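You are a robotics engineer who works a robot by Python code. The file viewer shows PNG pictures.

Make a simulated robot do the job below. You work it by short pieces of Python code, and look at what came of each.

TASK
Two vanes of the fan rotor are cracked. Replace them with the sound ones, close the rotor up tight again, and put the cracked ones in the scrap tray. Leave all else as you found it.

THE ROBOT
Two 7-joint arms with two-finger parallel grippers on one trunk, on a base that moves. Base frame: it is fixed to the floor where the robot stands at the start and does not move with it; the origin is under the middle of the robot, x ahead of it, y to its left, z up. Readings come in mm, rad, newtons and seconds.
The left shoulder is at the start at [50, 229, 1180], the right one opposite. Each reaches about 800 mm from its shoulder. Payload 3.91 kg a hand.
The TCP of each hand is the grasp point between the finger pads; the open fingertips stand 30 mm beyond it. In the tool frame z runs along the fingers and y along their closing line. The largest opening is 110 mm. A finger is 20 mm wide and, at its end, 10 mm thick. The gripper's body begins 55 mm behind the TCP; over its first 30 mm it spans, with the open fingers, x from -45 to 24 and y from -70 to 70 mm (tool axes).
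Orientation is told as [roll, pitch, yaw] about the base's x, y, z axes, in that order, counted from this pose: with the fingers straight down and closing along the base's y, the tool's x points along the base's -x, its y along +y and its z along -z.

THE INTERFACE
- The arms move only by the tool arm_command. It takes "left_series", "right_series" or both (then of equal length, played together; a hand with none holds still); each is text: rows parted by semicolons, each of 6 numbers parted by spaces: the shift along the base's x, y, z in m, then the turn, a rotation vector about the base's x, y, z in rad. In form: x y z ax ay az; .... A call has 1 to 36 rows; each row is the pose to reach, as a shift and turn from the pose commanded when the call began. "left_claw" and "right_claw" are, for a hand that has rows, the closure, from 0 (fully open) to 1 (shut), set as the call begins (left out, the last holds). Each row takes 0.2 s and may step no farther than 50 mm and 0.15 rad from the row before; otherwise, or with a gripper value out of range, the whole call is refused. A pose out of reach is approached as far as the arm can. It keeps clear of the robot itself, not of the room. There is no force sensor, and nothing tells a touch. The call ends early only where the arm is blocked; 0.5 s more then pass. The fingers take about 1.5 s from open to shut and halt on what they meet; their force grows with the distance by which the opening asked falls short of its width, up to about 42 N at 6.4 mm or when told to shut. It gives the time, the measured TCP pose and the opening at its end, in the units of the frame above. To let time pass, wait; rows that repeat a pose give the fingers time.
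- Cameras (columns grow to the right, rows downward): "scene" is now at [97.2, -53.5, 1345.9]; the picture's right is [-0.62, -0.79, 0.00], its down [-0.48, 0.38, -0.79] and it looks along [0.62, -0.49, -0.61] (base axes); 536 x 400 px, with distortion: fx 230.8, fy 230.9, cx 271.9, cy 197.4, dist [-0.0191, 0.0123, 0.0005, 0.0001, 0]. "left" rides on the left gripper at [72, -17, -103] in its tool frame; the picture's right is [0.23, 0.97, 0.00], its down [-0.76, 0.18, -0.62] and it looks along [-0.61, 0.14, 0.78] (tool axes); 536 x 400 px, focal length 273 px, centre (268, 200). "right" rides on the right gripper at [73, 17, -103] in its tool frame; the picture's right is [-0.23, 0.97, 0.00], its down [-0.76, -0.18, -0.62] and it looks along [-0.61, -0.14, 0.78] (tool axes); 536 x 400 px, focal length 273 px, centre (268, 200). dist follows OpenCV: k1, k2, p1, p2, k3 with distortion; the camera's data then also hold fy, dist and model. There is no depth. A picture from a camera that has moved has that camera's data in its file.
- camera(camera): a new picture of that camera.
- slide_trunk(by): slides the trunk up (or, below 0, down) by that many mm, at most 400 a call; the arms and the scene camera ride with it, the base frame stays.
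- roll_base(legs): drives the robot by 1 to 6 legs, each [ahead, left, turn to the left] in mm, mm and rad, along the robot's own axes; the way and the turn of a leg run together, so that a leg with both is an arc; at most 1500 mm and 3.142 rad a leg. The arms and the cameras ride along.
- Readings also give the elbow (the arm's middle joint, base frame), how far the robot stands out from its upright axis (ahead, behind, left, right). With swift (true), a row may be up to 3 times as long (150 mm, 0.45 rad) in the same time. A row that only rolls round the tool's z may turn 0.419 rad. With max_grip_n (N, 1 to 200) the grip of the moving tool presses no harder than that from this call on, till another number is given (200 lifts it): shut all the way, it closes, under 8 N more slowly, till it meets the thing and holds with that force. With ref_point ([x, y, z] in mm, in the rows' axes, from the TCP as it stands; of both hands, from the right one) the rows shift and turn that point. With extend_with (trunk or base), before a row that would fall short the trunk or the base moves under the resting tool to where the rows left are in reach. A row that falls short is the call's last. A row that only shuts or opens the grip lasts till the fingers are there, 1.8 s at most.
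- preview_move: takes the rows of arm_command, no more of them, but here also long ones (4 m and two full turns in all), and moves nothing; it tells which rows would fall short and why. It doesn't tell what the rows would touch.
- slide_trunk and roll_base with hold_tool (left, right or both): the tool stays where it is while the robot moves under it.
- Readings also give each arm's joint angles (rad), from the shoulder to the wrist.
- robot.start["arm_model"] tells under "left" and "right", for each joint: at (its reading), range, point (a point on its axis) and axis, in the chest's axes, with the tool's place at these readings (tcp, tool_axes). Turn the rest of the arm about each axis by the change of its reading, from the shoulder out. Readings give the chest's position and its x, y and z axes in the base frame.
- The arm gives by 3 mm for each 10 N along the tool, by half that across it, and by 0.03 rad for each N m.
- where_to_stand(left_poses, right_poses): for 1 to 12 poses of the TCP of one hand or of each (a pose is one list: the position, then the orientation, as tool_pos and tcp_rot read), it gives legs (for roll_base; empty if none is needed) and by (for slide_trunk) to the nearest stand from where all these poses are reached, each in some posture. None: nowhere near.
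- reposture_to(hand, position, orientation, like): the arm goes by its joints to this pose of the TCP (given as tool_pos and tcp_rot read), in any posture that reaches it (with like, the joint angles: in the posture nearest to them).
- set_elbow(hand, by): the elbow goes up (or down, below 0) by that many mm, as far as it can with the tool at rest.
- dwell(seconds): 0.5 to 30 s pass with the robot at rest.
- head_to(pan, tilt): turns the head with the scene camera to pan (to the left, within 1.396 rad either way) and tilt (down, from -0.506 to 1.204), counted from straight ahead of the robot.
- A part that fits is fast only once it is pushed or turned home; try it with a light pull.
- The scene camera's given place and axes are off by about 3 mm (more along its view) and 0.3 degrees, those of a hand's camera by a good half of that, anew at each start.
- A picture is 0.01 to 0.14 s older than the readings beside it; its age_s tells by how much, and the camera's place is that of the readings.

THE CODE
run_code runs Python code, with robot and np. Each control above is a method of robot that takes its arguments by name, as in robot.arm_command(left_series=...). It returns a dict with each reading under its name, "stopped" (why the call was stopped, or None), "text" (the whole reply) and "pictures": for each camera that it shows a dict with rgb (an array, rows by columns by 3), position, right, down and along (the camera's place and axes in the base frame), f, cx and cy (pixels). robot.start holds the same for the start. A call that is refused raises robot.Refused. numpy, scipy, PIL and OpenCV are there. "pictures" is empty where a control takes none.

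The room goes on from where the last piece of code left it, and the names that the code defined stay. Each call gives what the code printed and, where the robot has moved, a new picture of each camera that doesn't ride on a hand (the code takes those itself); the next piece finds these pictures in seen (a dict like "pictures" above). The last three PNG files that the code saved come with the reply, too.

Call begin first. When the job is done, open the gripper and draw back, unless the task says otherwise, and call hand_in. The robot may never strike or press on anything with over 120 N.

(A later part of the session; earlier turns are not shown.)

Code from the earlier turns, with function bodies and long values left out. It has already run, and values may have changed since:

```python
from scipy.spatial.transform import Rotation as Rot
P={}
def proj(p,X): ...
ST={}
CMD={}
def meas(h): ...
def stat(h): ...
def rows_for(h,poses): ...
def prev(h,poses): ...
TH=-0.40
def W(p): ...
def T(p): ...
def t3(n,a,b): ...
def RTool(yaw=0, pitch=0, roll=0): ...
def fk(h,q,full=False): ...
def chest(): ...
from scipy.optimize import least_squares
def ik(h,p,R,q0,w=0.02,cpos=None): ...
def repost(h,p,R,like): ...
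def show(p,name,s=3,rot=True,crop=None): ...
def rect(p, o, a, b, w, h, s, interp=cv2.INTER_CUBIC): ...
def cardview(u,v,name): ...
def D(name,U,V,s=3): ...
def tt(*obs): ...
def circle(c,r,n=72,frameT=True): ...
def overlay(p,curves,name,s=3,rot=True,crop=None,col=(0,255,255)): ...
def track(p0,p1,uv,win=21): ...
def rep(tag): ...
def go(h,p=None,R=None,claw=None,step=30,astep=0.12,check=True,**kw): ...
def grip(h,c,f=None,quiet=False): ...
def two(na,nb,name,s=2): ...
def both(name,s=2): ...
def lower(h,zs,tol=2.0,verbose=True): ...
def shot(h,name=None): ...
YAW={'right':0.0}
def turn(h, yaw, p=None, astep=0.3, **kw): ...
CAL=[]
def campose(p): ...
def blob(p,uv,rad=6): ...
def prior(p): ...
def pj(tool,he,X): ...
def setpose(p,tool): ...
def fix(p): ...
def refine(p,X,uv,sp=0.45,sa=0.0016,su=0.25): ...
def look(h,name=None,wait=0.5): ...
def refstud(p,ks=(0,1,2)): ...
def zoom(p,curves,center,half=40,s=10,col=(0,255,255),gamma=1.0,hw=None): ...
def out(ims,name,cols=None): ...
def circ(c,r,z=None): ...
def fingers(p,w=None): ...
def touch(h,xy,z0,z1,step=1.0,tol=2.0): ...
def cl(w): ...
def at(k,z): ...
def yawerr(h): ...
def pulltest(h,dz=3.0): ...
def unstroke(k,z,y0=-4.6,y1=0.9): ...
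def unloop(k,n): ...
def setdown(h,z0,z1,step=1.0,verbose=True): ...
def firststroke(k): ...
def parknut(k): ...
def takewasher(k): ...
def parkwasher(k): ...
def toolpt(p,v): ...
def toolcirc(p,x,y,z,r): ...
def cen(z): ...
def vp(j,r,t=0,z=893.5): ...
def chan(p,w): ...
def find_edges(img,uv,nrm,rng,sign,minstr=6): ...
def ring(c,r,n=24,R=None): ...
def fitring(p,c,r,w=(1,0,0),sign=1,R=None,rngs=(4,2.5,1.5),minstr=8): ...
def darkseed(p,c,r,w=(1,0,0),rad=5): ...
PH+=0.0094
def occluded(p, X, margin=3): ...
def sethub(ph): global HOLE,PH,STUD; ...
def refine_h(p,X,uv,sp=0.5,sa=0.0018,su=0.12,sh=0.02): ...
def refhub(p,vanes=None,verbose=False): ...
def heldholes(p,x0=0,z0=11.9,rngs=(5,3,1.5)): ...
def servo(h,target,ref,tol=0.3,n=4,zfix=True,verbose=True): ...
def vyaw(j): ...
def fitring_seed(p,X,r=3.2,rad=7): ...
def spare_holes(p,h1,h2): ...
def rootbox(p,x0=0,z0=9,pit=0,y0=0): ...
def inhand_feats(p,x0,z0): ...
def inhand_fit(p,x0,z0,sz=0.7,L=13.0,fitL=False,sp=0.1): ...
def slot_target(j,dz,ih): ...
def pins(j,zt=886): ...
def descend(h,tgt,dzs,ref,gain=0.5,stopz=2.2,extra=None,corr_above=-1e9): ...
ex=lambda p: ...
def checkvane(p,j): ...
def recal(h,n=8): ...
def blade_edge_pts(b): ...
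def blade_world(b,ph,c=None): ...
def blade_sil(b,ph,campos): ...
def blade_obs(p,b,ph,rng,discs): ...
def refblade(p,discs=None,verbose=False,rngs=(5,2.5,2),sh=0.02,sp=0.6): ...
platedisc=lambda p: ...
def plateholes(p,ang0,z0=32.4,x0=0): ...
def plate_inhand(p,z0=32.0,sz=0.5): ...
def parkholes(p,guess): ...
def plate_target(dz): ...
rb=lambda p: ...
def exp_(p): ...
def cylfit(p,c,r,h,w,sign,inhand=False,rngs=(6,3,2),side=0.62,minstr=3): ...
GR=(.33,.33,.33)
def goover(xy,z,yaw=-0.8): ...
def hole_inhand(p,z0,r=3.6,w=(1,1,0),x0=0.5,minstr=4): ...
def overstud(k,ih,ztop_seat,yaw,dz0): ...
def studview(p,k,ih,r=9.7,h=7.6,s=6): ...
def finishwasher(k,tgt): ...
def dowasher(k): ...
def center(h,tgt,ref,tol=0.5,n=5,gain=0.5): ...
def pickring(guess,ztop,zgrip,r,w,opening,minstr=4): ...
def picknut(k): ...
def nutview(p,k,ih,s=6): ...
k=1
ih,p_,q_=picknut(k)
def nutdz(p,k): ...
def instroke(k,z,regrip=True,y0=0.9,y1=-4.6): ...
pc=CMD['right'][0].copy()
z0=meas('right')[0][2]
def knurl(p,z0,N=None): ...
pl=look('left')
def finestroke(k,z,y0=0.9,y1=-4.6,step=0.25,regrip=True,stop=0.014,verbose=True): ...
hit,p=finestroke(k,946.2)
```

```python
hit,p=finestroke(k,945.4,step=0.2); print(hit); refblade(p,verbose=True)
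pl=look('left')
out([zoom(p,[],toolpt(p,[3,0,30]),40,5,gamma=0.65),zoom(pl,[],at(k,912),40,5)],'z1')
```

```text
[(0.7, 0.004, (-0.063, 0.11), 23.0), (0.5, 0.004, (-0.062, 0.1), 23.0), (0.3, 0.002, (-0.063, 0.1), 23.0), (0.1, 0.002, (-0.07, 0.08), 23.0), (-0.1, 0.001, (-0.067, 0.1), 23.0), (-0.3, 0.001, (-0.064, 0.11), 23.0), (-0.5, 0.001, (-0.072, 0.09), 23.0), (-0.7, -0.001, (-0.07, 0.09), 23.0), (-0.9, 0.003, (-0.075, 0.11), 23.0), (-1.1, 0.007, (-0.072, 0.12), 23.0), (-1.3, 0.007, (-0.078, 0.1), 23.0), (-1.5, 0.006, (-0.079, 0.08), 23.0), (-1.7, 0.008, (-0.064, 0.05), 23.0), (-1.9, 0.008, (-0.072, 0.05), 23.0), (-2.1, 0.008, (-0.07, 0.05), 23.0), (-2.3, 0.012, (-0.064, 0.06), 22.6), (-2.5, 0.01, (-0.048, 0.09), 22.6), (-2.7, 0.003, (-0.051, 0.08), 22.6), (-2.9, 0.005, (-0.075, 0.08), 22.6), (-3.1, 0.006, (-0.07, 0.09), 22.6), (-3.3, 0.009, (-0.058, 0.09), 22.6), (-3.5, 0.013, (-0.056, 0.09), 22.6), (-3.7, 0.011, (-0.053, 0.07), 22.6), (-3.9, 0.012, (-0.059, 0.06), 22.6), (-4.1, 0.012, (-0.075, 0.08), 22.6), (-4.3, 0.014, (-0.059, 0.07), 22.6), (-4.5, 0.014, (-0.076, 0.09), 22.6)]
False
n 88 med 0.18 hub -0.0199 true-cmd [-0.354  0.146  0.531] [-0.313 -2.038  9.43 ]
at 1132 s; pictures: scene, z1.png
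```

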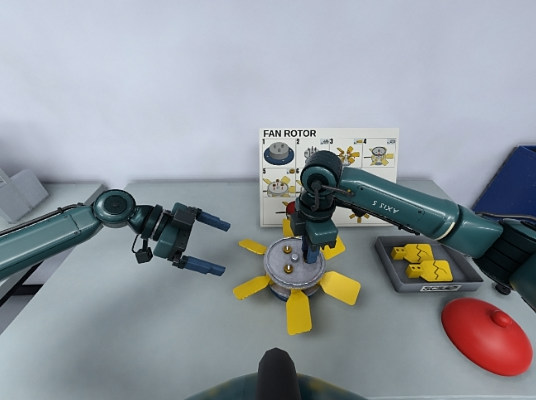

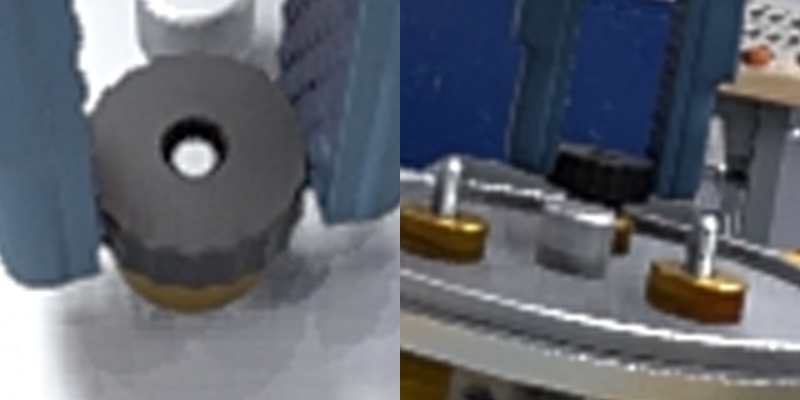

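```python
def release():
    grip('right',cl(36),quiet=True); go('right',CMD['right'][0]+[0,0,40],quiet=True,step=8)
release(); p=refblade(look('right'),verbose=True)
k=0; ih,p_,q_=picknut(k); assert ST['right_grip_width']>21
tgt,a,p=overstud(k,ih,921.4,0.9,15.5)
print(cylfit(p,[0,0,ih[2]],12.7,8,GR,1,True))
p2,ok=descend('right',tgt,[15.5,14,12.5,11,9.5,8,6.5,5,3.5,2],refblade,gain=0.4,stopz=2.2)
pl=look('left')
out([nutview(q,k,ih,5) for q in (a,p,p2)]+[zoom(pl,[],at(k,915),40,5)],'z1')
print(cylfit(p2,[0,0,ih[2]],12.7,8,GR,1,True),p2['tool'][0][2]-ih[2]-921.4)
```

```text
n 95 med 0.15 hub -0.0142 true-cmd [ 0.066 -0.676 -0.367] [ 1.814 -2.256  2.455]
found [ 690.329 -739.898  834.   ] (np.float64(-0.06), 0.98) [ 689.95  -740.132  834.   ] (np.float64(-0.16421060081627267), np.float64(0.75)) [-0.802  0.285  0.376]
right width 24.7 err [-1.388  0.087  0.1  ] None
(array([-0.723, -0.048, 23.591]), np.float64(-0.13), 1.0) (array([-0.817, -0.056, 23.591]), np.float64(0.04), np.float64(0.75)) 24.7
(array([-0.727, -0.049, 23.591]), np.float64(-0.14), 1.0) (array([-0.659, -0.089, 23.591]), np.float64(-0.1), np.float64(0.75)) 24.7
n 83 med 0.1 hub -0.0127 true-cmd [ 0.436 -0.832 -0.309] [ 1.618  3.025 -0.513]
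width 24.7
  center 82 [-0.3   -0.313 -0.324]
(array([-0.595, -0.006, 23.591]), np.float64(-0.13), 0.9)
15.5 n 82 err [-0.308 -0.334 -0.405] hub -0.0128 meas-cmd z -0.2 
14 n 82 err [-0.331 -0.418 -0.385] hub -0.0123 meas-cmd z -0.4 
12.5 n 82 err [-0.333  0.533 -0.835] hub -0.013 meas-cmd z 0.6 
11 n 82 err [-0.276  0.544 -0.266] hub -0.0119 meas-cmd z 0.5 
9.5 n 82 err [ 0.184 -0.204 -0.798] hub -0.012 meas-cmd z 0.1 
8 n 81 err [ 0.158 -0.246 -0.183] hub -0.012 meas-cmd z -0.6 
6.5 n 81 err [ 0.066 -0.206 -0.547] hub -0.0134 meas-cmd z -0.2 
5 n 81 err [-0.095 -0.014 -0.946] hub -0.0095 meas-cmd z 0.2 
3.5 n 72 err [-0.494  0.212 -1.066] hub -0.0091 meas-cmd z -0.3 
2 n 70 err [-0.466  0.205 -2.618] hub -0.0075 meas-cmd z 1.2 
resists
(array([-0.08 ,  0.046, 23.591]), np.float64(0.3), 0.85) 4.618329251435057
at 1174 s; pictures: scene, z1.png
```

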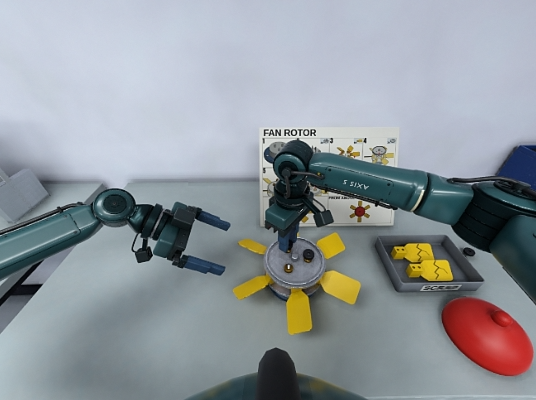

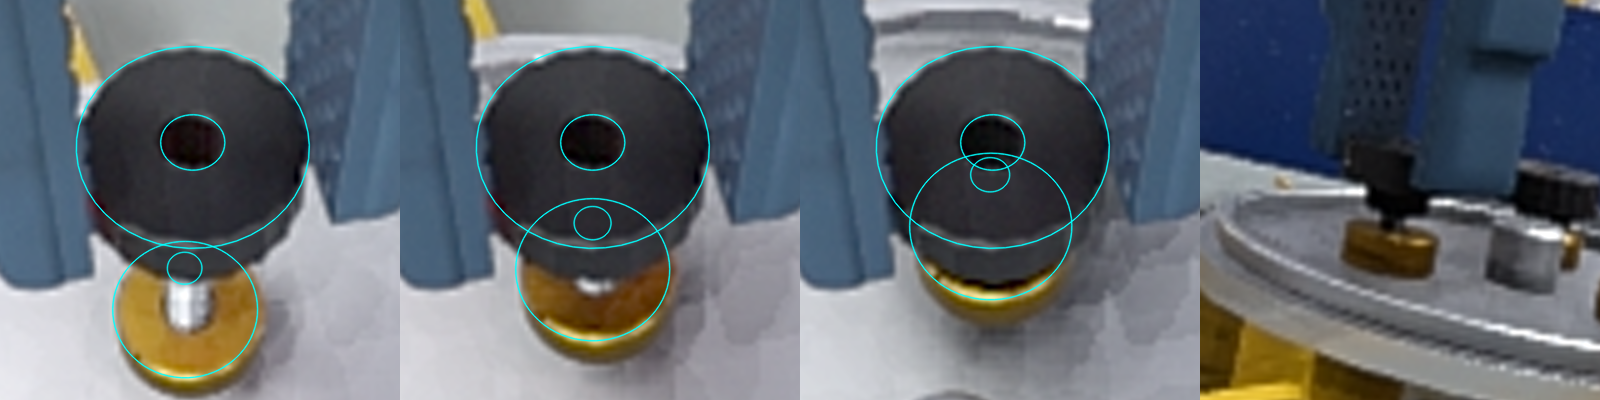

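```python
def rundown(k):
    go('right',np.r_[at(k,0)[:2],CMD['right'][0][2]],quiet=True)
    print(instroke(k,None,False))
    pc=CMD['right'][0].copy(); z0=meas('right')[0][2]; go('right',np.r_[pc[:2],z0+3],quiet=True); d=meas('right')[0][2]-z0; print('pull',d); go('right',np.r_[pc[:2],z0],quiet=True)
    assert d<1.8
    refblade(look('right'),verbose=True)
    for z in (948.0,947.1,946.2):
        print(instroke(k,z)); p=refblade(look('right'),verbose=True)
    hit,p=finestroke(k,945.4,step=0.25,stop=0.013); print(hit); refblade(p,verbose=True)
    pl=look('left')
    out([zoom(p,[],toolpt(p,[3,0,30]),40,5,gamma=0.65),zoom(pl,[],at(k,912),40,5)],'z1')
rundown(0)
```

```text
(0.2, [-0.004, 0.003, -0.002, -0.001, -0.0], 24.7)
pull -0.3000000000000682
n 65 med 0.19 hub -0.0053 true-cmd [ 0.231 -0.725 -0.273] [-0.475 -0.139  0.18 ]
(-1.2, [-0.004, -0.002, -0.002, -0.001, -0.002], 24.6)
n 65 med 0.22 hub -0.0056 true-cmd [0.081 0.141 0.22 ] [ 0.249 -0.415 -2.501]
(-0.2, [0.002, -0.004, -0.0, -0.0, -0.002], 24.5)
n 64 med 0.22 hub -0.0044 true-cmd [0.098 0.068 0.189] [ 0.35  -3.277 -1.803]
(-0.8, [-0.002, -0.004, -0.004, -0.003, -0.004], 24.6)
n 61 med 0.24 hub -0.0094 true-cmd [ 0.297 -0.318 -0.416] [-1.241 -3.264 -3.89 ]
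[(0.65, -0.004, (-0.101, 0.06), 24.5), (0.4, 0.0, (-0.11, 0.09), 24.5), (0.15, -0.002, (-0.101, 0.08), 24.5), (-0.1, 0.004, (-0.065, 0.04), 24.5), (-0.35, 0.001, (-0.109, 0.02), 24.5), (-0.6, -0.001, (-0.105, 0.03), 24.5), (-0.85, 0.001, (-0.106, 0.03), 24.5), (-1.1, 0.001, (-0.104, 0.03), 24.5), (-1.35, 0.001, (-0.1, 0.03), 24.5), (-1.6, 0.001, (-0.09, 0.04), 24.5), (-1.85, 0.0, (-0.097, 0.04), 24.5), (-2.1, 0.001, (-0.104, 0.05), 24.5), (-2.35, 0.001, (-0.067, 0.07), 24.5), (-2.6, 0.004, (-0.132, 0.05), 24.5), (-2.85, 0.003, (0.033, 0.12), 23.7), (-3.1, 0.004, (-0.065, 0.09), 22.8), (-3.35, 0.009, (-0.042, 0.11), 22.8), (-3.6, 0.008, (-0.052, 0.12), 22.8), (-3.85, 0.011, (-0.06, 0.1), 22.8), (-4.1, 0.005, (-0.072, 0.08), 22.8), (-4.35, 0.011, (-0.088, 0.07), 22.8), (-4.6, 0.008, (-0.084, 0.06), 22.8)]
False
n 60 med 0.21 hub -0.0183 true-cmd [ 0.273 -0.038 -0.377] [ 1.063 -4.505  5.699]
at 1236 s; pictures: scene, z1.png
```

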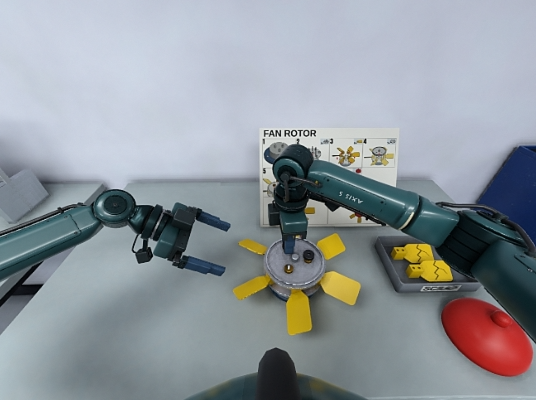

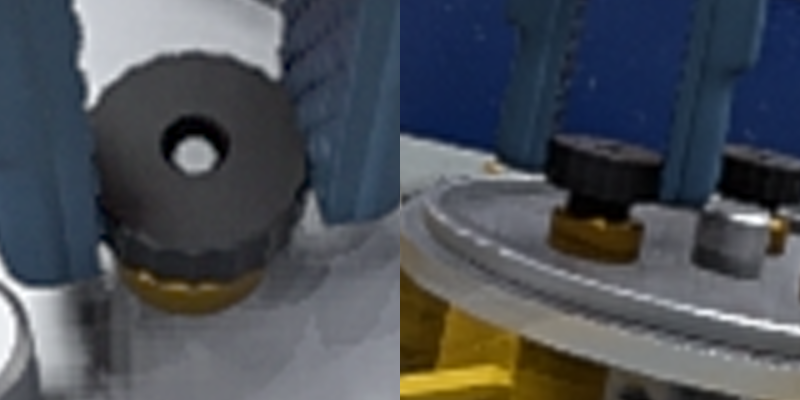

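```python
release(); p=refblade(look('right'),verbose=True)
k=2; ih,p_,q_=picknut(k); assert ST['right_grip_width']>21
tgt,a,p=overstud(k,ih,921.4,0.9,15.5)
chk=cylfit(p,[0,0,ih[2]],12.7,8,GR,1,True); print(chk); assert abs(chk[0][0]-ih[0])<0.6
p2,ok=descend('right',tgt,[15.5,14,12.5,11,9.5,8,6.5,5,3.5,2],refblade,gain=0.4,stopz=2.2)
pl=look('left')
out([nutview(q,k,ih,5) for q in (a,p,p2)]+[zoom(pl,[],at(k,915),40,5)],'z1')
print(cylfit(p2,[0,0,ih[2]],12.7,8,GR,1,True),p2['tool'][0][2]-ih[2]-921.4)
```

```text
n 97 med 0.14 hub -0.0134 true-cmd [ 0.456 -0.471 -0.384] [ 1.892 -6.154 -0.384]
found [ 800.651 -734.909  834.   ] (np.float64(-0.02), 1.0) [ 800.22  -735.136  834.   ] (np.float64(-0.04061698750464681), np.float64(0.78125)) [-0.714 -1.712 -0.801]
right width 24.3 err [-1.641 -1.481 -3.   ] None
(array([ 0.224, -0.002, 21.499]), np.float64(-0.18), 1.0) (array([ 0.187, -0.482, 21.499]), np.float64(-0.04), np.float64(0.84)) 24.3
(array([ 0.223,  0.004, 21.499]), np.float64(-0.19), 1.0) (array([ 0.179, -0.442, 21.499]), np.float64(0.02), np.float64(0.84)) 24.3
n 106 med 0.16 hub -0.0116 true-cmd [ 0.194 -0.549 -0.486] [2.114 0.96  0.202]
width 24.3
  center 90 [-0.052 -0.419 -0.848]
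(array([ 0.233,  0.058, 21.499]), np.float64(-0.2), 0.95)
15.5 n 90 err [-0.162 -0.359 -0.916] hub -0.0118 meas-cmd z -0.1 
14 n 87 err [-0.152 -0.333 -0.361] hub -0.012 meas-cmd z -0.2 
12.5 n 86 err [-0.114 -0.329 -0.781] hub -0.0112 meas-cmd z 0.1 
11 n 81 err [-0.196  0.291 -0.774] hub -0.0108 meas-cmd z -0.5 
9.5 n 80 err [-0.192  0.254 -0.754] hub -0.0108 meas-cmd z -0.4 
8 n 79 err [-0.201  0.337 -0.276] hub -0.0114 meas-cmd z -2.3 
6.5 n 79 err [-0.197  0.359 -0.728] hub -0.0113 meas-cmd z 0.0 
5 n 79 err [-0.225  0.357 -1.167] hub -0.0111 meas-cmd z 0.5 
3.5 n 75 err [-0.092  0.215 -1.522] hub -0.0085 meas-cmd z 1.0 
2 n 76 err [-0.086  0.186 -3.005] hub -0.0085 meas-cmd z 2.5 
resists
(array([ 0.671,  0.28 , 21.499]), np.float64(0.21), 0.85) 5.005106912015663
at 1279 s; pictures: scene, z1.png
```

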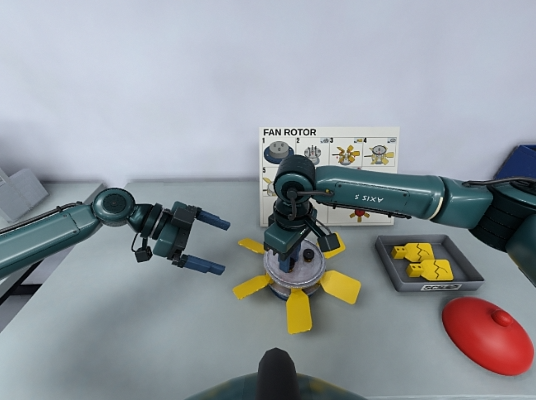

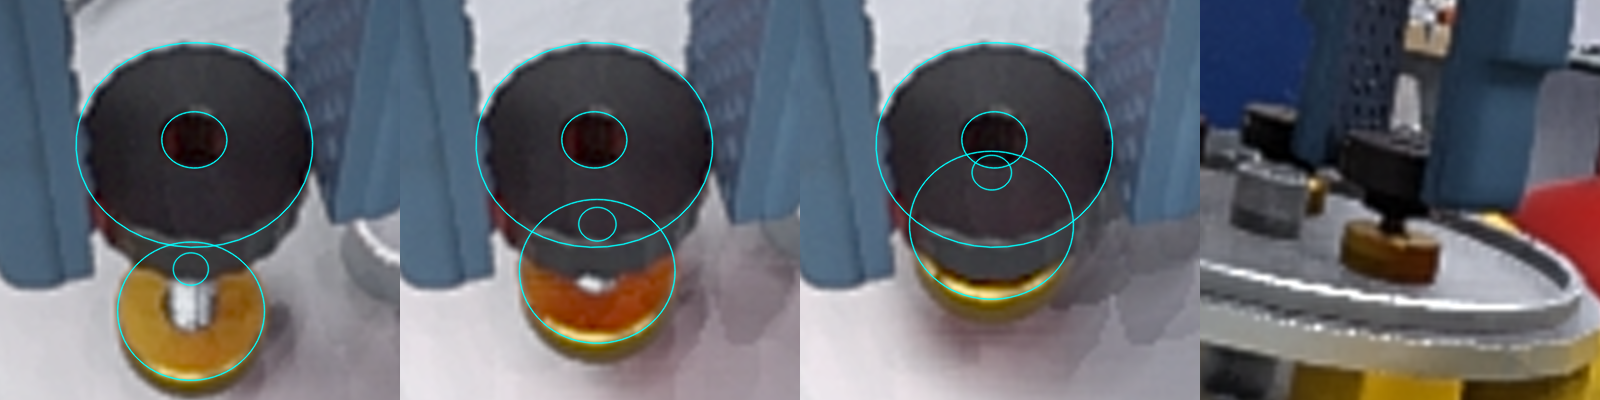

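```python
go('right',CMD['right'][0]+[0,0,0.8],quiet=True)
rundown(2)
```

```text
(-1.7, [0.0, -0.002, -0.001, -0.004, -0.002], 24.3)
pull 0.09999999999990905
n 78 med 0.17 hub -0.0058 true-cmd [ 0.2   -0.141  0.384] [-1.364 -1.719  0.155]
(-0.9, [-0.0, -0.002, -0.002, -0.006, -0.001], 24.5)
n 81 med 0.19 hub 0.006 true-cmd [ 0.246 -0.822 -0.633] [ 0.625 -0.061 -0.449]
(-1.8, [-0.003, -0.003, -0.003, 0.001, 0.001], 24.4)
n 79 med 0.18 hub 0.0081 true-cmd [ 0.204 -0.392 -0.815] [-0.864 -3.708  1.763]
(-0.3, [-0.003, -0.002, -0.002, -0.0, -0.0], 24.2)
n 77 med 0.16 hub 0.0062 true-cmd [ 0.422 -0.102 -0.806] [ 0.186 -0.247 -0.57 ]
[(0.65, -0.001, (0.145, 0.1), 24.5), (0.4, -0.006, (0.14, 0.1), 24.5), (0.15, 0.004, (0.131, 0.1), 24.5), (-0.1, 0.001, (-0.148, 0.04), 24.5), (-0.35, -0.003, (0.078, 0.08), 24.5), (-0.6, 0.001, (-0.137, 0.02), 24.5), (-0.85, -0.003, (-0.123, 0.03), 24.5), (-1.1, -0.002, (-0.124, 0.03), 24.5), (-1.35, -0.004, (-0.121, 0.03), 24.5), (-1.6, -0.001, (-0.129, 0.03), 24.5), (-1.85, -0.0, (-0.117, 0.03), 24.5), (-2.1, -0.003, (-0.09, 0.04), 24.5), (-2.35, -0.0, (-0.084, 0.05), 24.5), (-2.6, 0.001, (-0.086, 0.08), 24.5), (-2.85, 0.004, (0.149, 0.08), 24.5), (-3.1, 0.003, (0.149, 0.08), 24.5), (-3.35, 0.005, (-0.153, 0.08), 24.5), (-3.6, 0.004, (0.155, 0.1), 24.5), (-3.85, 0.008, (0.133, 0.09), 24.5), (-4.1, 0.007, (0.132, 0.08), 24.5), (-4.35, 0.015, (0.127, 0.1), 24.5)]
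True
n 82 med 0.09 hub -0.02 true-cmd [ 1.07  -0.045 -0.339] [-3.302 -4.272  9.959]
at 1344 s; pictures: scene, z1.png
```

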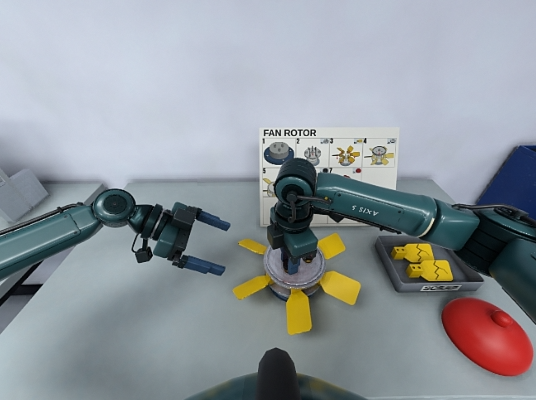

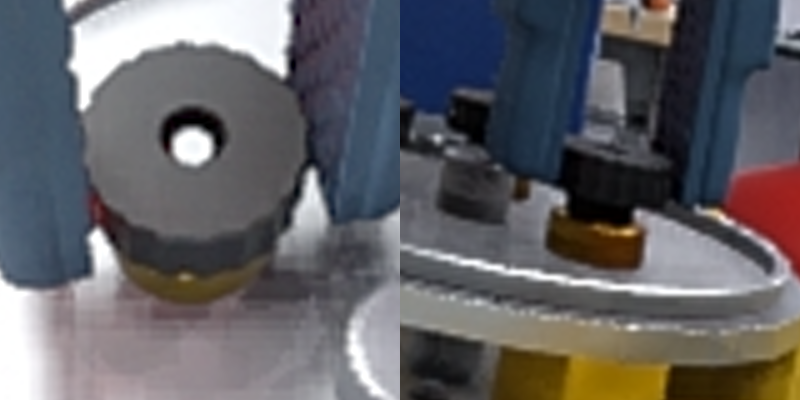

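```python
def finaltight(k,y0=0.9,ymin=-3.0,stop=0.024):
    grip('right',cl(35),quiet=True); go('right',CMD['right'][0]+[0,0,25],quiet=True,step=8)
    go('right',at(k,970),quiet=True); turn('right',y0,astep=0.4); refblade(look('right'),verbose=True)
    go('right',at(k,944.5),quiet=True,step=8); grip('right',1.0,quiet=True)
    p=look('right'); e0=yawerr('right')[2]; print('start',round(e0,4),knurl(p,23.3,20),ST['right_grip_width'])
    y=y0; log=[]; ph=knurl(p,23.3,20)[0]; slip=0
    while y>ymin:
        y-=0.1; turn('right',y); e=float(yawerr('right')[2]); p=look('right',wait=0); kn=knurl(p,23.3,20)
        d=(kn[0]-ph+np.pi/20)%(np.pi/10)-np.pi/20; ph=kn[0]; slip+=d
        log.append((round(y,1),round(e,3),round(slip,2),kn[1],ST['right_grip_width']))
        if len(log)>1 and (e+log[-2][1])/2>stop or abs(slip)>0.3: break
    print(log); refblade(p,verbose=True); return p
p=finaltight(2)
out([zoom(p,[],toolpt(p,[3,0,30]),40,5,gamma=0.65),zoom(look('left'),[],at(2,912),40,5)],'z1')
```

```text
n 102 med 0.12 hub -0.0134 true-cmd [ 0.252 -1.054  0.049] [-0.333  0.166  2.276]
start 0.003 (0.039, 0.09) 24.5
[(0.8, 0.008, -0.07, 0.09, 24.0), (0.7, -0.001, -0.18, 0.08, 23.4), (0.6, 0.01, -0.27, 0.11, 22.8), (0.5, 0.006, -0.27, 0.1, 22.8), (0.4, 0.009, -0.28, 0.1, 22.8), (0.3, 0.015, -0.27, 0.1, 22.8), (0.2, 0.015, -0.28, 0.11, 23.1), (0.1, 0.01, -0.27, 0.11, 22.7), (0.0, 0.02, -0.29, 0.08, 23.2), (-0.1, 0.018, -0.31, 0.09, 23.2)]
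n 103 med 0.17 hub -0.0214 true-cmd [0.326 0.068 0.204] [ 3.328  6.475 11.973]
at 1359 s; pictures: scene, z1.png
```

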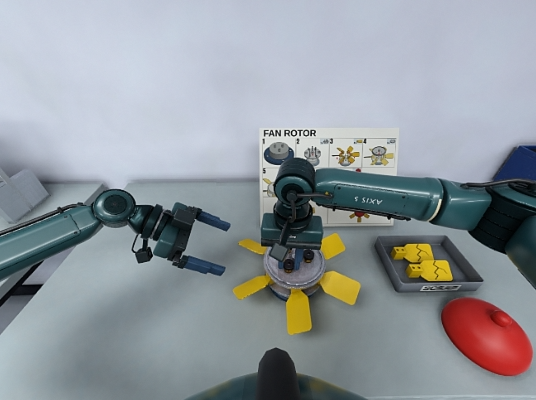

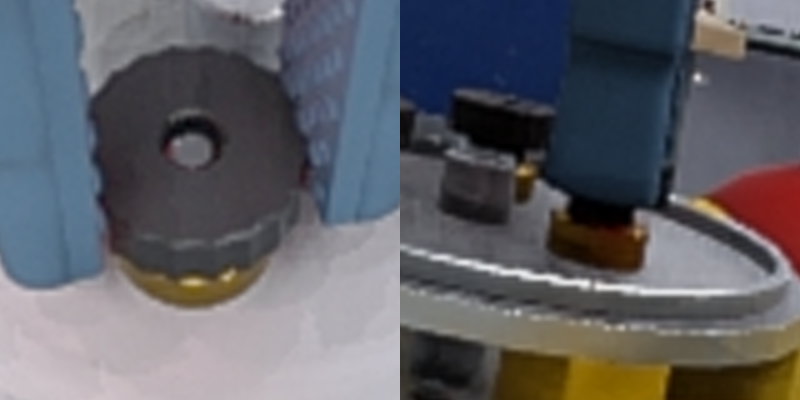

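```python
def more(n,stop=0.028,maxslip=0.25):
    p=look('right',wait=0); ph=knurl(p,23.3,20)[0]; slip=0; log=[]; y=YAW['right']
    for i in range(n):
        y-=0.1; turn('right',y); e=float(yawerr('right')[2]); p=look('right',wait=0); kn=knurl(p,23.3,20)
        d=(kn[0]-ph+np.pi/20)%(np.pi/10)-np.pi/20; ph=kn[0]; slip+=d
        log.append((round(y,1),round(e,3),round(slip,2),kn[1],ST['right_grip_width']))
        if len(log)>1 and (e+log[-2][1])/2>stop or abs(slip)>maxslip: break
    print(log); refblade(p,verbose=True); return p
p=more(12)
```

```text
[(-0.2, 0.014, -0.01, 0.09, 23.2), (-0.3, 0.026, -0.01, 0.06, 23.3), (-0.4, 0.021, -0.11, 0.13, 23.8), (-0.5, 0.014, -0.2, 0.07, 24.5), (-0.6, 0.016, -0.34, 0.08, 24.9)]
n 94 med 0.17 hub -0.0193 true-cmd [ 0.433  0.064 -0.036] [ 4.539  1.896 10.463]
at 1361 s; pictures: scene
```

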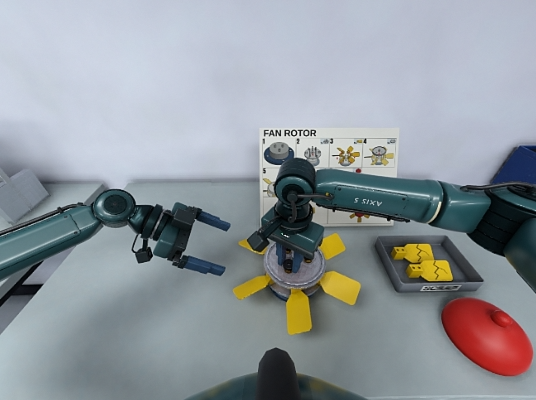

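```python
def finaltight(k,y0=0.9,ymin=-4.5):
    grip('right',cl(35),quiet=True); go('right',CMD['right'][0]+[0,0,25],quiet=True,step=8)
    go('right',at(k,970),quiet=True); turn('right',y0,astep=0.4); refblade(look('right'),verbose=True)
    go('right',at(k,944.5),quiet=True,step=8); grip('right',1.0,quiet=True)
    p=look('right'); y=y0; log=[]; ph=knurl(p,23.3,20)[0]; slip=0; wmin=30; done=False
    while y>ymin:
        y-=0.1; turn('right',y); e=float(yawerr('right')[2]); p=look('right',wait=0); kn=knurl(p,23.3,20); w=ST['right_grip_width']
        d=(kn[0]-ph+np.pi/20)%(np.pi/10)-np.pi/20; ph=kn[0]; slip+=d; wmin=min(w,wmin)
        log.append((round(y,1),round(e,3),round(slip,2),w))
        if (wmin<23.4 and w>wmin+1.1) or e>0.032: done=True; break
    print(done,log); refblade(p,verbose=True); return p
pa=finaltight(1); pb=finaltight(0)
```

```text
n 88 med 0.17 hub -0.0148 true-cmd [-0.125 -0.683 -0.304] [ 2.128 -1.332  1.948]
True [(0.8, 0.009, 0.0, 23.4), (0.7, 0.011, 0.0, 23.4), (0.6, 0.011, 0.01, 23.4), (0.5, 0.016, 0.0, 23.4), (0.4, 0.013, -0.0, 23.5), (0.3, 0.015, -0.1, 24.4), (0.2, 0.015, -0.2, 24.5), (0.1, 0.01, -0.33, 24.6), (0.0, 0.009, -0.41, 24.7), (-0.1, 0.003, -0.53, 24.1), (-0.2, -0.003, -0.64, 23.5), (-0.3, 0.019, -0.69, 23.3), (-0.4, 0.019, -0.8, 23.9), (-0.5, 0.017, -0.92, 24.7)]
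n 63 med 0.11 hub -0.0218 true-cmd [-0.078  0.142 -0.225] [ 4.217 -0.43  11.988]
n 78 med 0.11 hub -0.0135 true-cmd [ 0.452 -0.792 -0.638] [ 3.479  2.223 -0.126]
True [(0.8, 0.013, -0.01, 23.1), (0.7, 0.008, -0.01, 23.0), (0.6, 0.007, -0.01, 23.0), (0.5, 0.012, 0.0, 23.0), (0.4, 0.009, -0.01, 23.0), (0.3, 0.011, -0.01, 23.0), (0.2, 0.014, -0.01, 23.1), (0.1, 0.022, -0.06, 23.4), (0.0, 0.018, -0.16, 24.2)]
n 76 med 0.15 hub -0.021 true-cmd [ 0.173 -0.331 -0.302] [-0.406  0.144 12.438]
at 1388 s; pictures: scene
```

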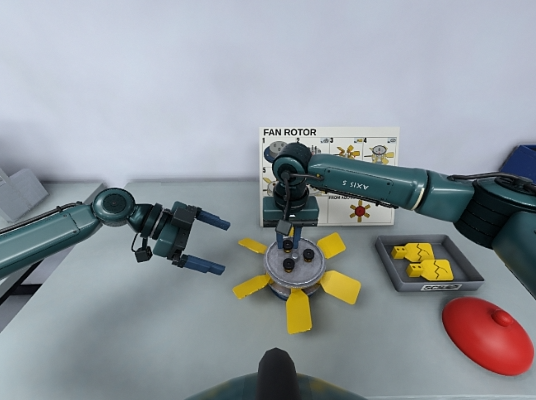

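```python
release(); go('right',W([729.4,-239,985]),quiet=True); turn('right',0.0,claw=0.0); go('right',W([729.4,-239,965]),quiet=True)
p=refblade(look('right','closed1'),verbose=True); pl=look('left')
go('right',W([680,-238,955]),RTool(0,0.9),quiet=True); pf=look('right','closed2')
go('right',cen(1000),RTool(0),quiet=True)
out([zoom(q,[],cen(915),55,5,hw=70,gamma=0.7) for q in (fix(CAL[1]),p)]+[zoom(q,[],cen(905),55,5,hw=70,gamma=0.7) for q in (P['n3'],pf)],'z1',2)
out([zoom(pl,[],cen(880),70,5,hw=130)],'z2')
```

```text
n 79 med 0.15 hub -0.0126 true-cmd [ 0.087 -1.085 -0.112] [-3.063 -1.523  0.678]
at 1398 s; pictures: scene, z1.png, z2.png
```

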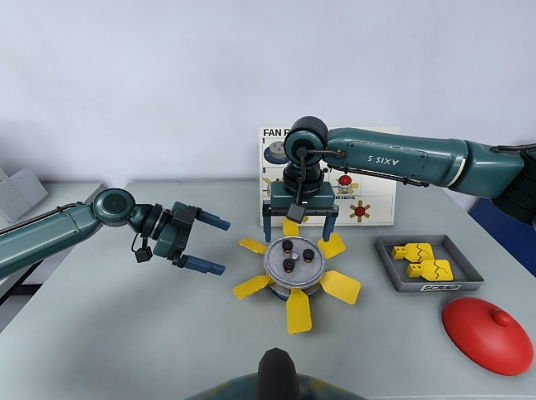

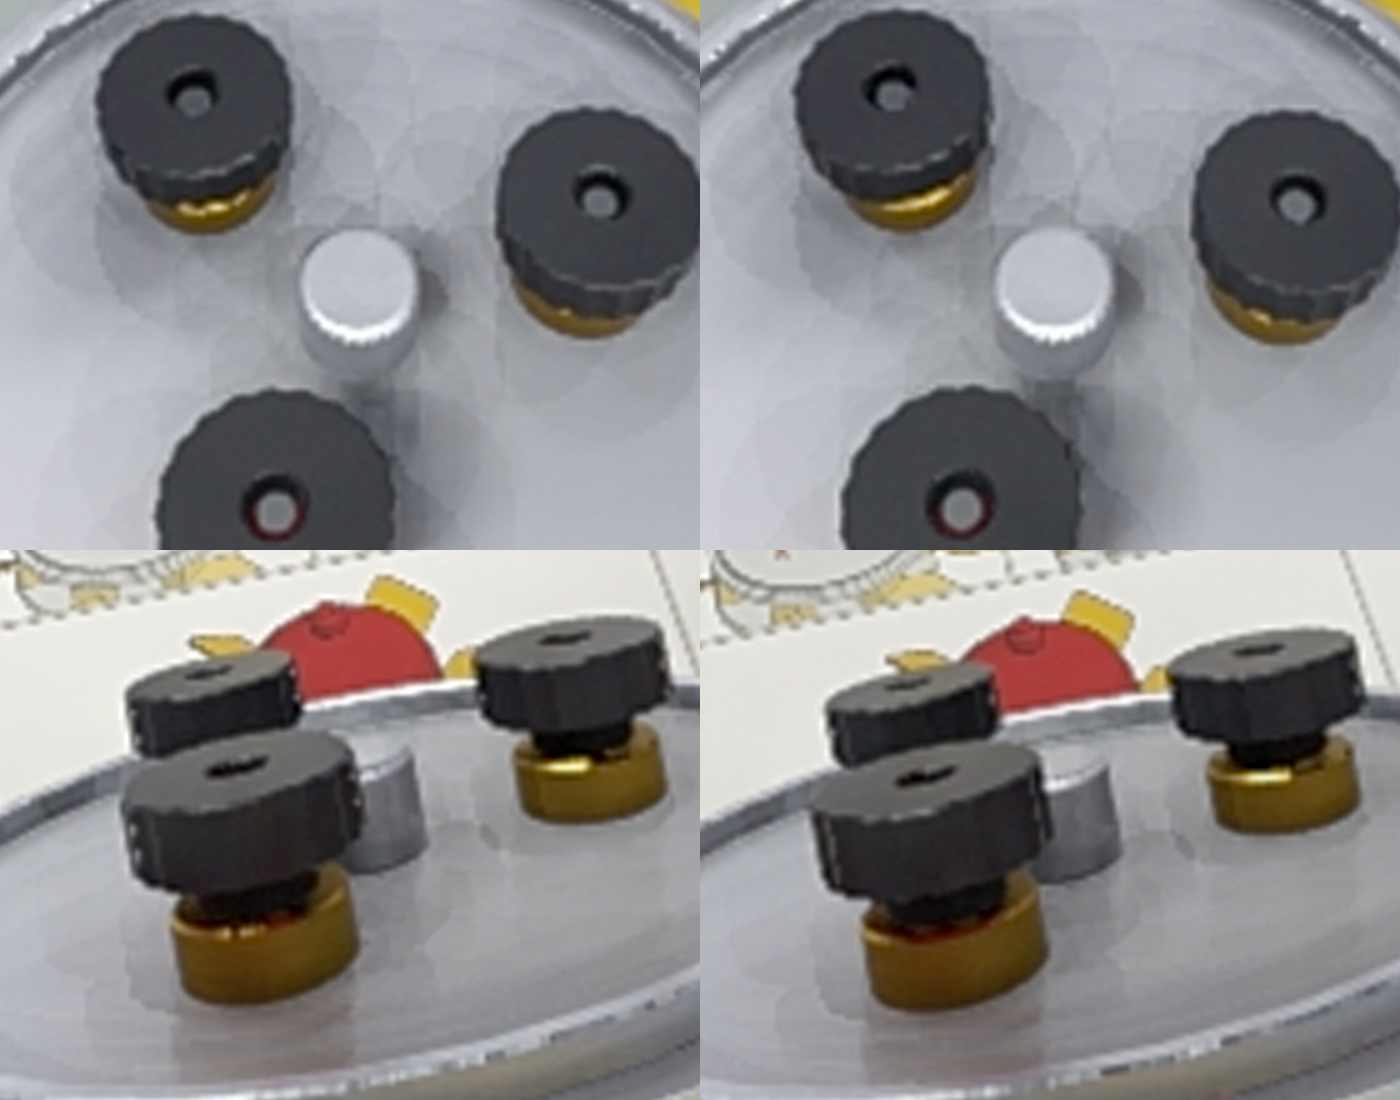

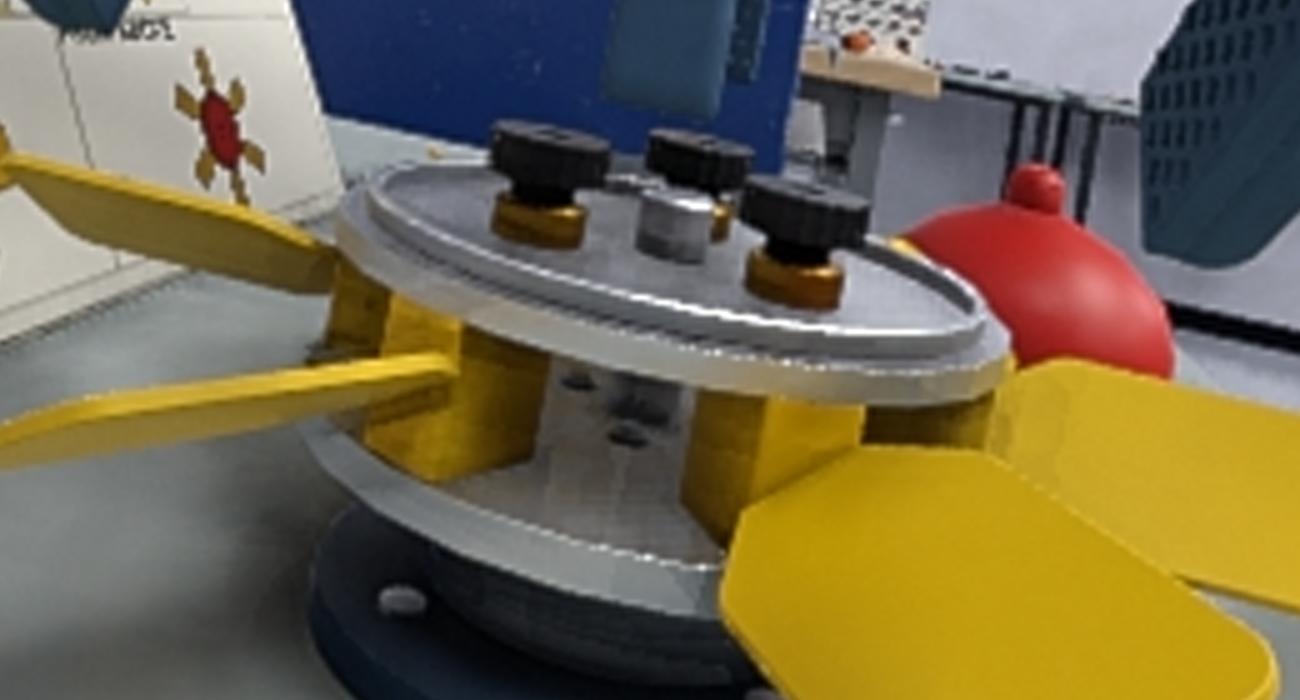

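```python
RED=(1,-0.5,-0.5)
def spin_inhand(p,z0=83.0):
    img=chan(p,RED); a=np.radians(np.r_[np.arange(-135,136,5)]); u=np.stack([np.cos(a),np.sin(a),0*a],1); x=np.array([0,0,69.])
    toW=lambda X:X@p['tool'][1].T+p['tool'][0]
    m=lambda x: proj(p,toW(u*x[2]+[x[0],x[1],z0]))
    for rg in (10,5,3):
        uv=m(x); n=m(x+[0,0,1])-uv; n/=np.linalg.norm(n,axis=1)[:,None]
        e,ok,st=find_edges(img,uv,n,rg,-1,10); ok&=uv[:,1]>4
        f=lambda x: np.sum((m(x)-e)*n,1)[ok]/0.5
        x=least_squares(f,x,loss='soft_l1').x
    return x,int(ok.sum()),round(float(np.median(abs(f(x)))*.5),2)
def old(name,z):
    q=dict(P[name]); q['cmd']=(W([728.7,-238,z]),RTool(0)); q['meas']=q['cmd']; q['h']='right'; q['w']=24.5; return fix(q)
spindisc=lambda p:[(toolpt(p,[0,0,z]),r) for z,r in ((93,75),(75,73),(60,63))]
ph_now=PH; REF=[]
for n,z in (('k3R',993),('k4R',1000)):
    sethub(TH+0.01); q=refblade(old(n,z),spindisc,verbose=True); REF.append(q); print('centre in tool',q['tool'][1].T@(cen(900)-q['tool'][0]),spin_inhand(q))
sethub(ph_now)
go('right',cen(1040),quiet=True,claw=cl(55)); go('right',W([595,-620,1040]),quiet=True); stat('right')
go('right',W([595,-620,945]),quiet=True,step=15); p=look('right'); print(spin_inhand(p,83+29.5))
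go('right',W([595,-620,916]),quiet=True,step=8); p=look('right'); print(spin_inhand(p))
out([zoom(q,[],(268,105),105,3,hw=130) for q in (REF[0],p)],'z1')
```

```text
n 97 med 0.1 hub 0.009 true-cmd [-0.161  0.724  0.909] [-0.192 -0.718  0.887]
centre in tool [ 1.351  0.282 93.908] (array([-0.396, -0.368, 70.969]), 37, 0.24)
n 95 med 0.12 hub 0.0092 true-cmd [ 0.178  0.56  -0.211] [ 0.962 -0.202  0.148]
centre in tool [ 1.602  0.358 99.79 ] (array([-0.462, -0.367, 71.025]), 38, 0.29)
right pos [305.4, -804.2, 1039.2] rot [0.0, -0.003, -0.4] w 54.6 q [1.587, 1.665, -1.386, 2.079, -1.473, 1.744, -2.731] elb [9.6, -789.5, 1171.8] t 1402.6 stopped: None
(array([-0.549, -0.326, 70.383]), 44, 0.19)
(array([-1.388,  0.542, 70.401]), 42, 0.28)
at 1407 s; pictures: scene, z1.png
```

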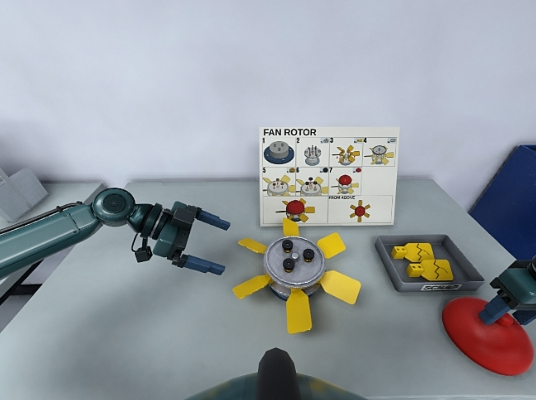

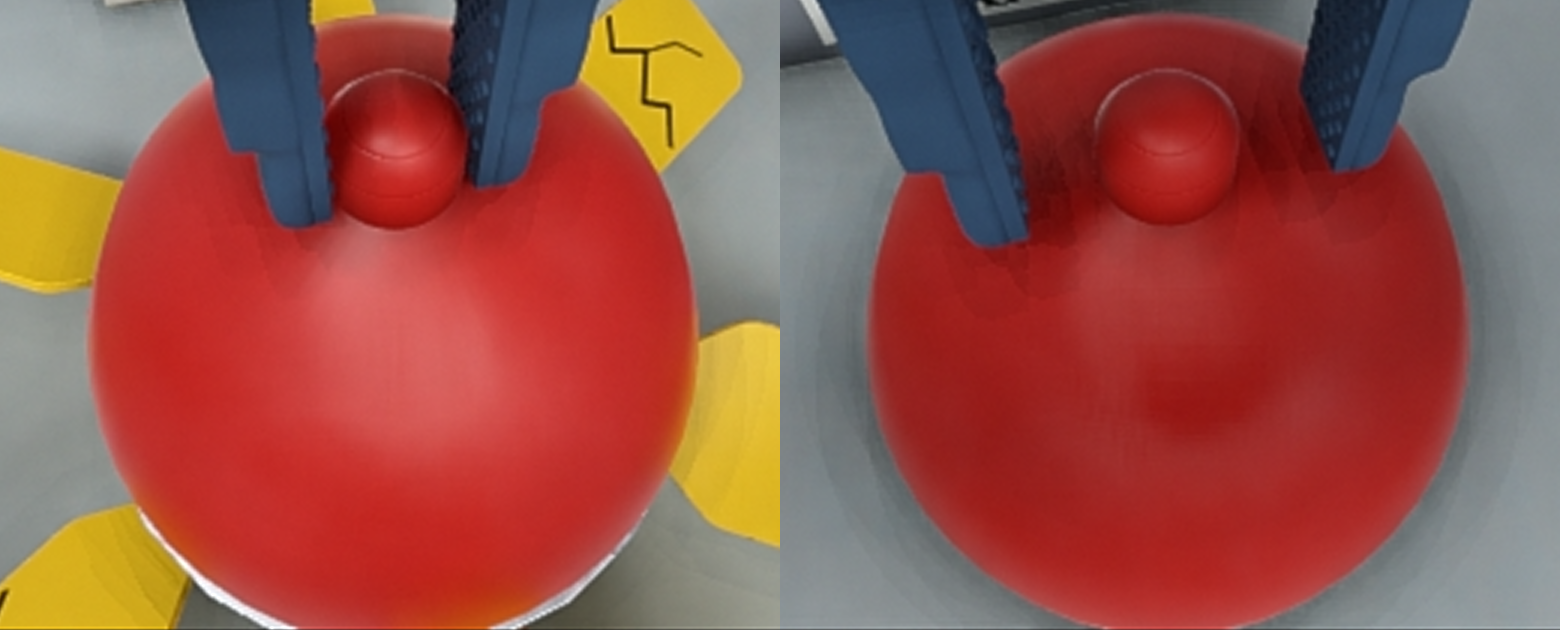

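```python
go('right',W([595.5,-620,915]),quiet=True); grip('right',1.0); p=look('right',wait=1.0); print(spin_inhand(p),p['tool'][0][2]); zs=p['tool'][0][2]-820
for z in (918,923,932,950):
    go('right',W([595.5,-620,z]),quiet=True,step=3); p=look('right'); print(z,spin_inhand(p),ST['right_grip_width'])
assert ST['right_grip_width']>22
go('right',W([595.5,-620,1050]),quiet=True,step=6); assert ST['right_grip_width']>22
go('right',cen(1050),quiet=True,step=10)
p=refblade(look('right'),spindisc,verbose=True); x=spin_inhand(p); print(x,zs)
SH=np.array([x[0][0]+1.8,x[0][1]+0.67,zs])
sp_t=lambda dz:(cen(898+dz)-RTool(0)@SH,RTool(0))
rs_=lambda p:refblade(p,spindisc)
go('right',sp_t(14)[0]-(p['tool'][0]-p['cmd'][0]),quiet=True,step=5)
p,ok=center('right',lambda:sp_t(14),rs_); pl=look('left'); print(1000*Rot.from_matrix(p['tool'][1]@RTool(0).T).as_rotvec())
out([zoom(pl,[],cen(920),70,5,hw=120)],'z1')
```

```text
right width 24.6 err [ 0.227 -0.928 -0.5  ] None
(array([-1.404, -0.617, 71.237]), 47, 0.77) 915.2589377762006
918 (array([-1.387, -0.612, 71.224]), 47, 0.75) 24.6
923 (array([-1.42 , -0.618, 71.23 ]), 47, 0.75) 24.6
932 (array([-1.418, -0.626, 71.224]), 47, 0.7) 24.6
950 (array([-1.396, -0.615, 71.193]), 47, 0.7) 24.6
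n 66 med 0.09 hub -0.0137 true-cmd [ 0.11   0.421 -0.307] [0.907 0.213 0.272]
(array([-0.979, -0.238, 70.828]), 33, 0.62) 95.25893777620058
  center 89 [-0.76   0.933  0.039]
  center 91 [ 0.261 -0.169  0.311]
[ 0.368 -0.013  0.679]
at 1433 s; pictures: scene, z1.png
```

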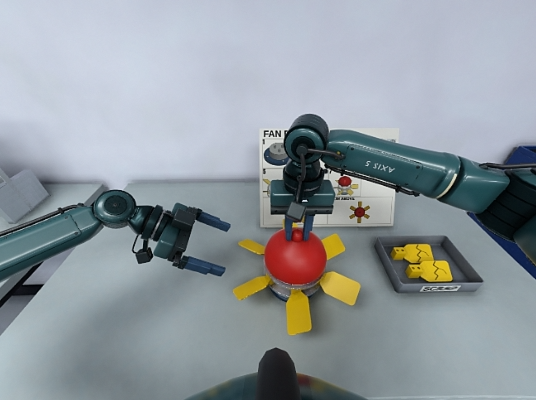

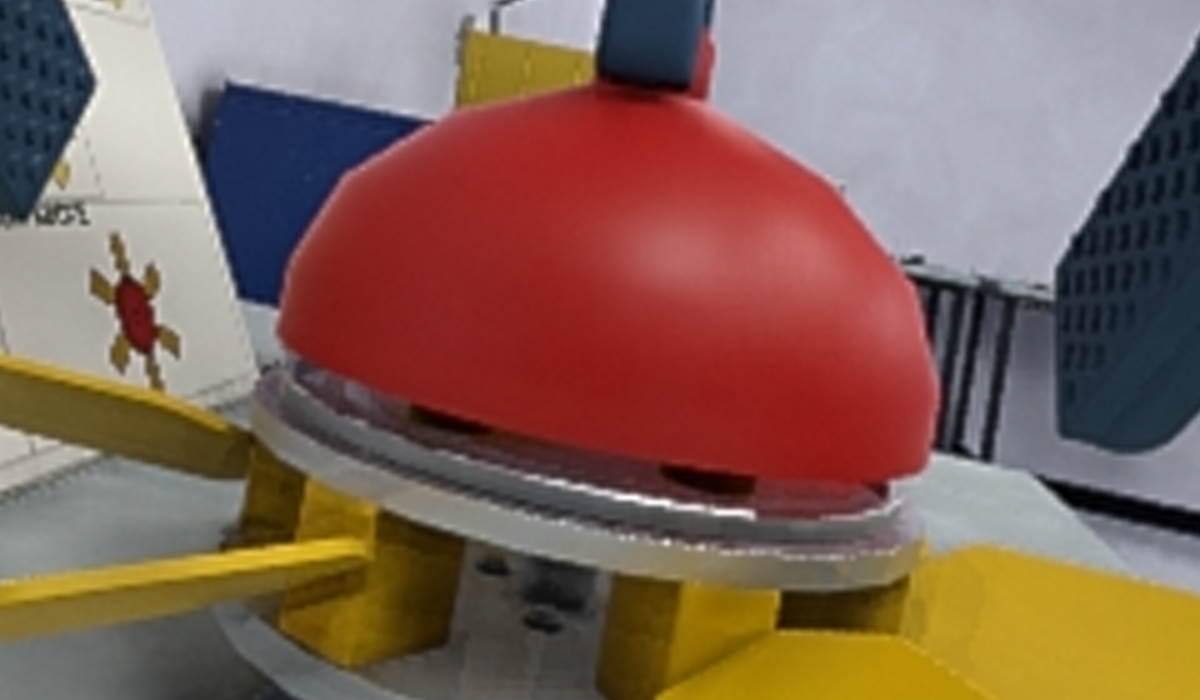

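```python
p,ok=descend('right',sp_t,[14,11,9,7.5,6,4.5,3,1.5,0,-1.5,-3],rs_,gain=0.35,stopz=4.0,extra=lambda p:spin_inhand(p)[0])
pl=look('left')
out([zoom(pl,[],cen(905),45,5,hw=110)],'z1')
```

```text
14 n 90 err [0.201 0.026 0.248] hub -0.0136 meas-cmd z -1.4 [-0.666 -0.284 70.586]
11 n 93 err [0.138 0.509 0.121] hub -0.0136 meas-cmd z 0.6 [-0.555 -0.295 70.531]
9 n 94 err [ 0.018  0.26  -0.019] hub -0.0144 meas-cmd z -0.3 [-0.56  -0.304 70.547]
7.5 n 95 err [ 0.073  0.327 -0.194] hub -0.0137 meas-cmd z -0.7 [-0.607 -0.293 70.549]
6 n 95 err [-0.029  0.391 -0.516] hub -0.0134 meas-cmd z 0.0 [-0.635 -0.331 70.557]
4.5 n 98 err [-0.06   0.355  0.538] hub -0.0134 meas-cmd z -1.8 [-0.674 -0.331 70.589]
3 n 97 err [-0.01  -0.639  0.165] hub -0.0141 meas-cmd z -1.1 [-0.704 -0.303 70.599]
1.5 n 97 err [-0.064 -0.234 -0.309] hub -0.0129 meas-cmd z -0.5 [-0.715 -0.313 70.612]
0 n 97 err [-0.053 -0.159 -1.809] hub -0.0129 meas-cmd z 1.0 [-0.711 -0.312 70.615]
-1.5 n 97 err [-0.04  -0.159 -3.302] hub -0.0129 meas-cmd z 2.5 [-0.72  -0.331 70.616]
-3 n 97 err [-0.015 -0.163 -4.807] hub -0.0128 meas-cmd z 4.0 [-0.651 -0.323 70.569]
resists
at 1443 s; pictures: scene, z1.png
```

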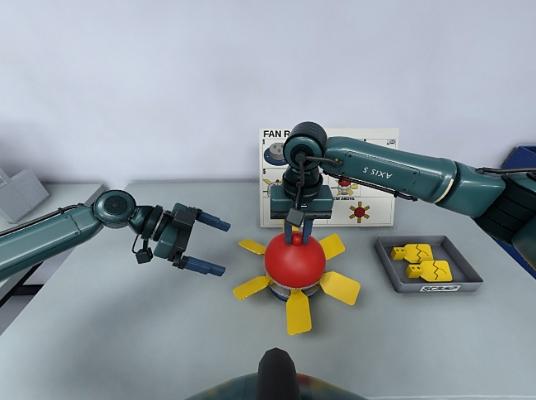

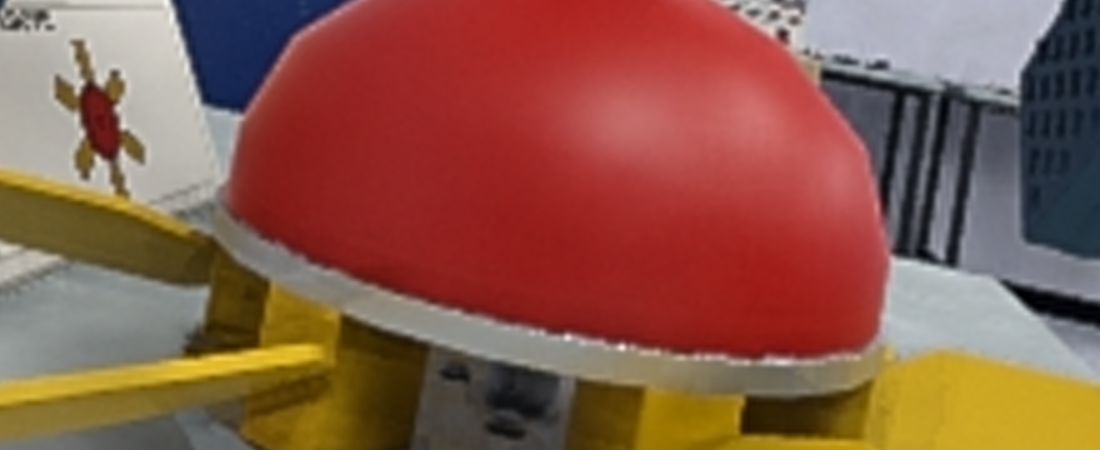

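```python
def zt(): 
    p=rs_(look('right')); return round(p['tool'][0][2]-zs,2),round(CMD['right'][0][2]-zs,2),spin_inhand(p)[0]
for d in (-2.5,-2.5):
    go('right',CMD['right'][0]+[0,0,d],quiet=True); print('push',zt())
pc=CMD['right'][0].copy()
for zb in (899.8,901.3,902.8):
    go('right',np.r_[pc[:2],zb+zs],quiet=True,step=3); print('pull',zt())
go('right',np.r_[pc[:2],897+zs],quiet=True,step=3); print(zt())
```

```text
push (np.float64(899.8), np.float64(892.81), array([-0.468, -0.375, 70.536]))
push (np.float64(899.8), np.float64(890.31), array([-0.429, -0.431, 70.558]))
pull (np.float64(899.79), np.float64(899.8), array([-0.522, -0.424, 70.58 ]))
pull (np.float64(899.86), np.float64(901.3), array([-0.641, -0.392, 70.557]))
pull (np.float64(899.88), np.float64(902.8), array([-0.578, -0.359, 70.535]))
(np.float64(899.78), np.float64(897.0), array([-0.656, -0.393, 70.56 ]))
at 1449 s; pictures: scene
```

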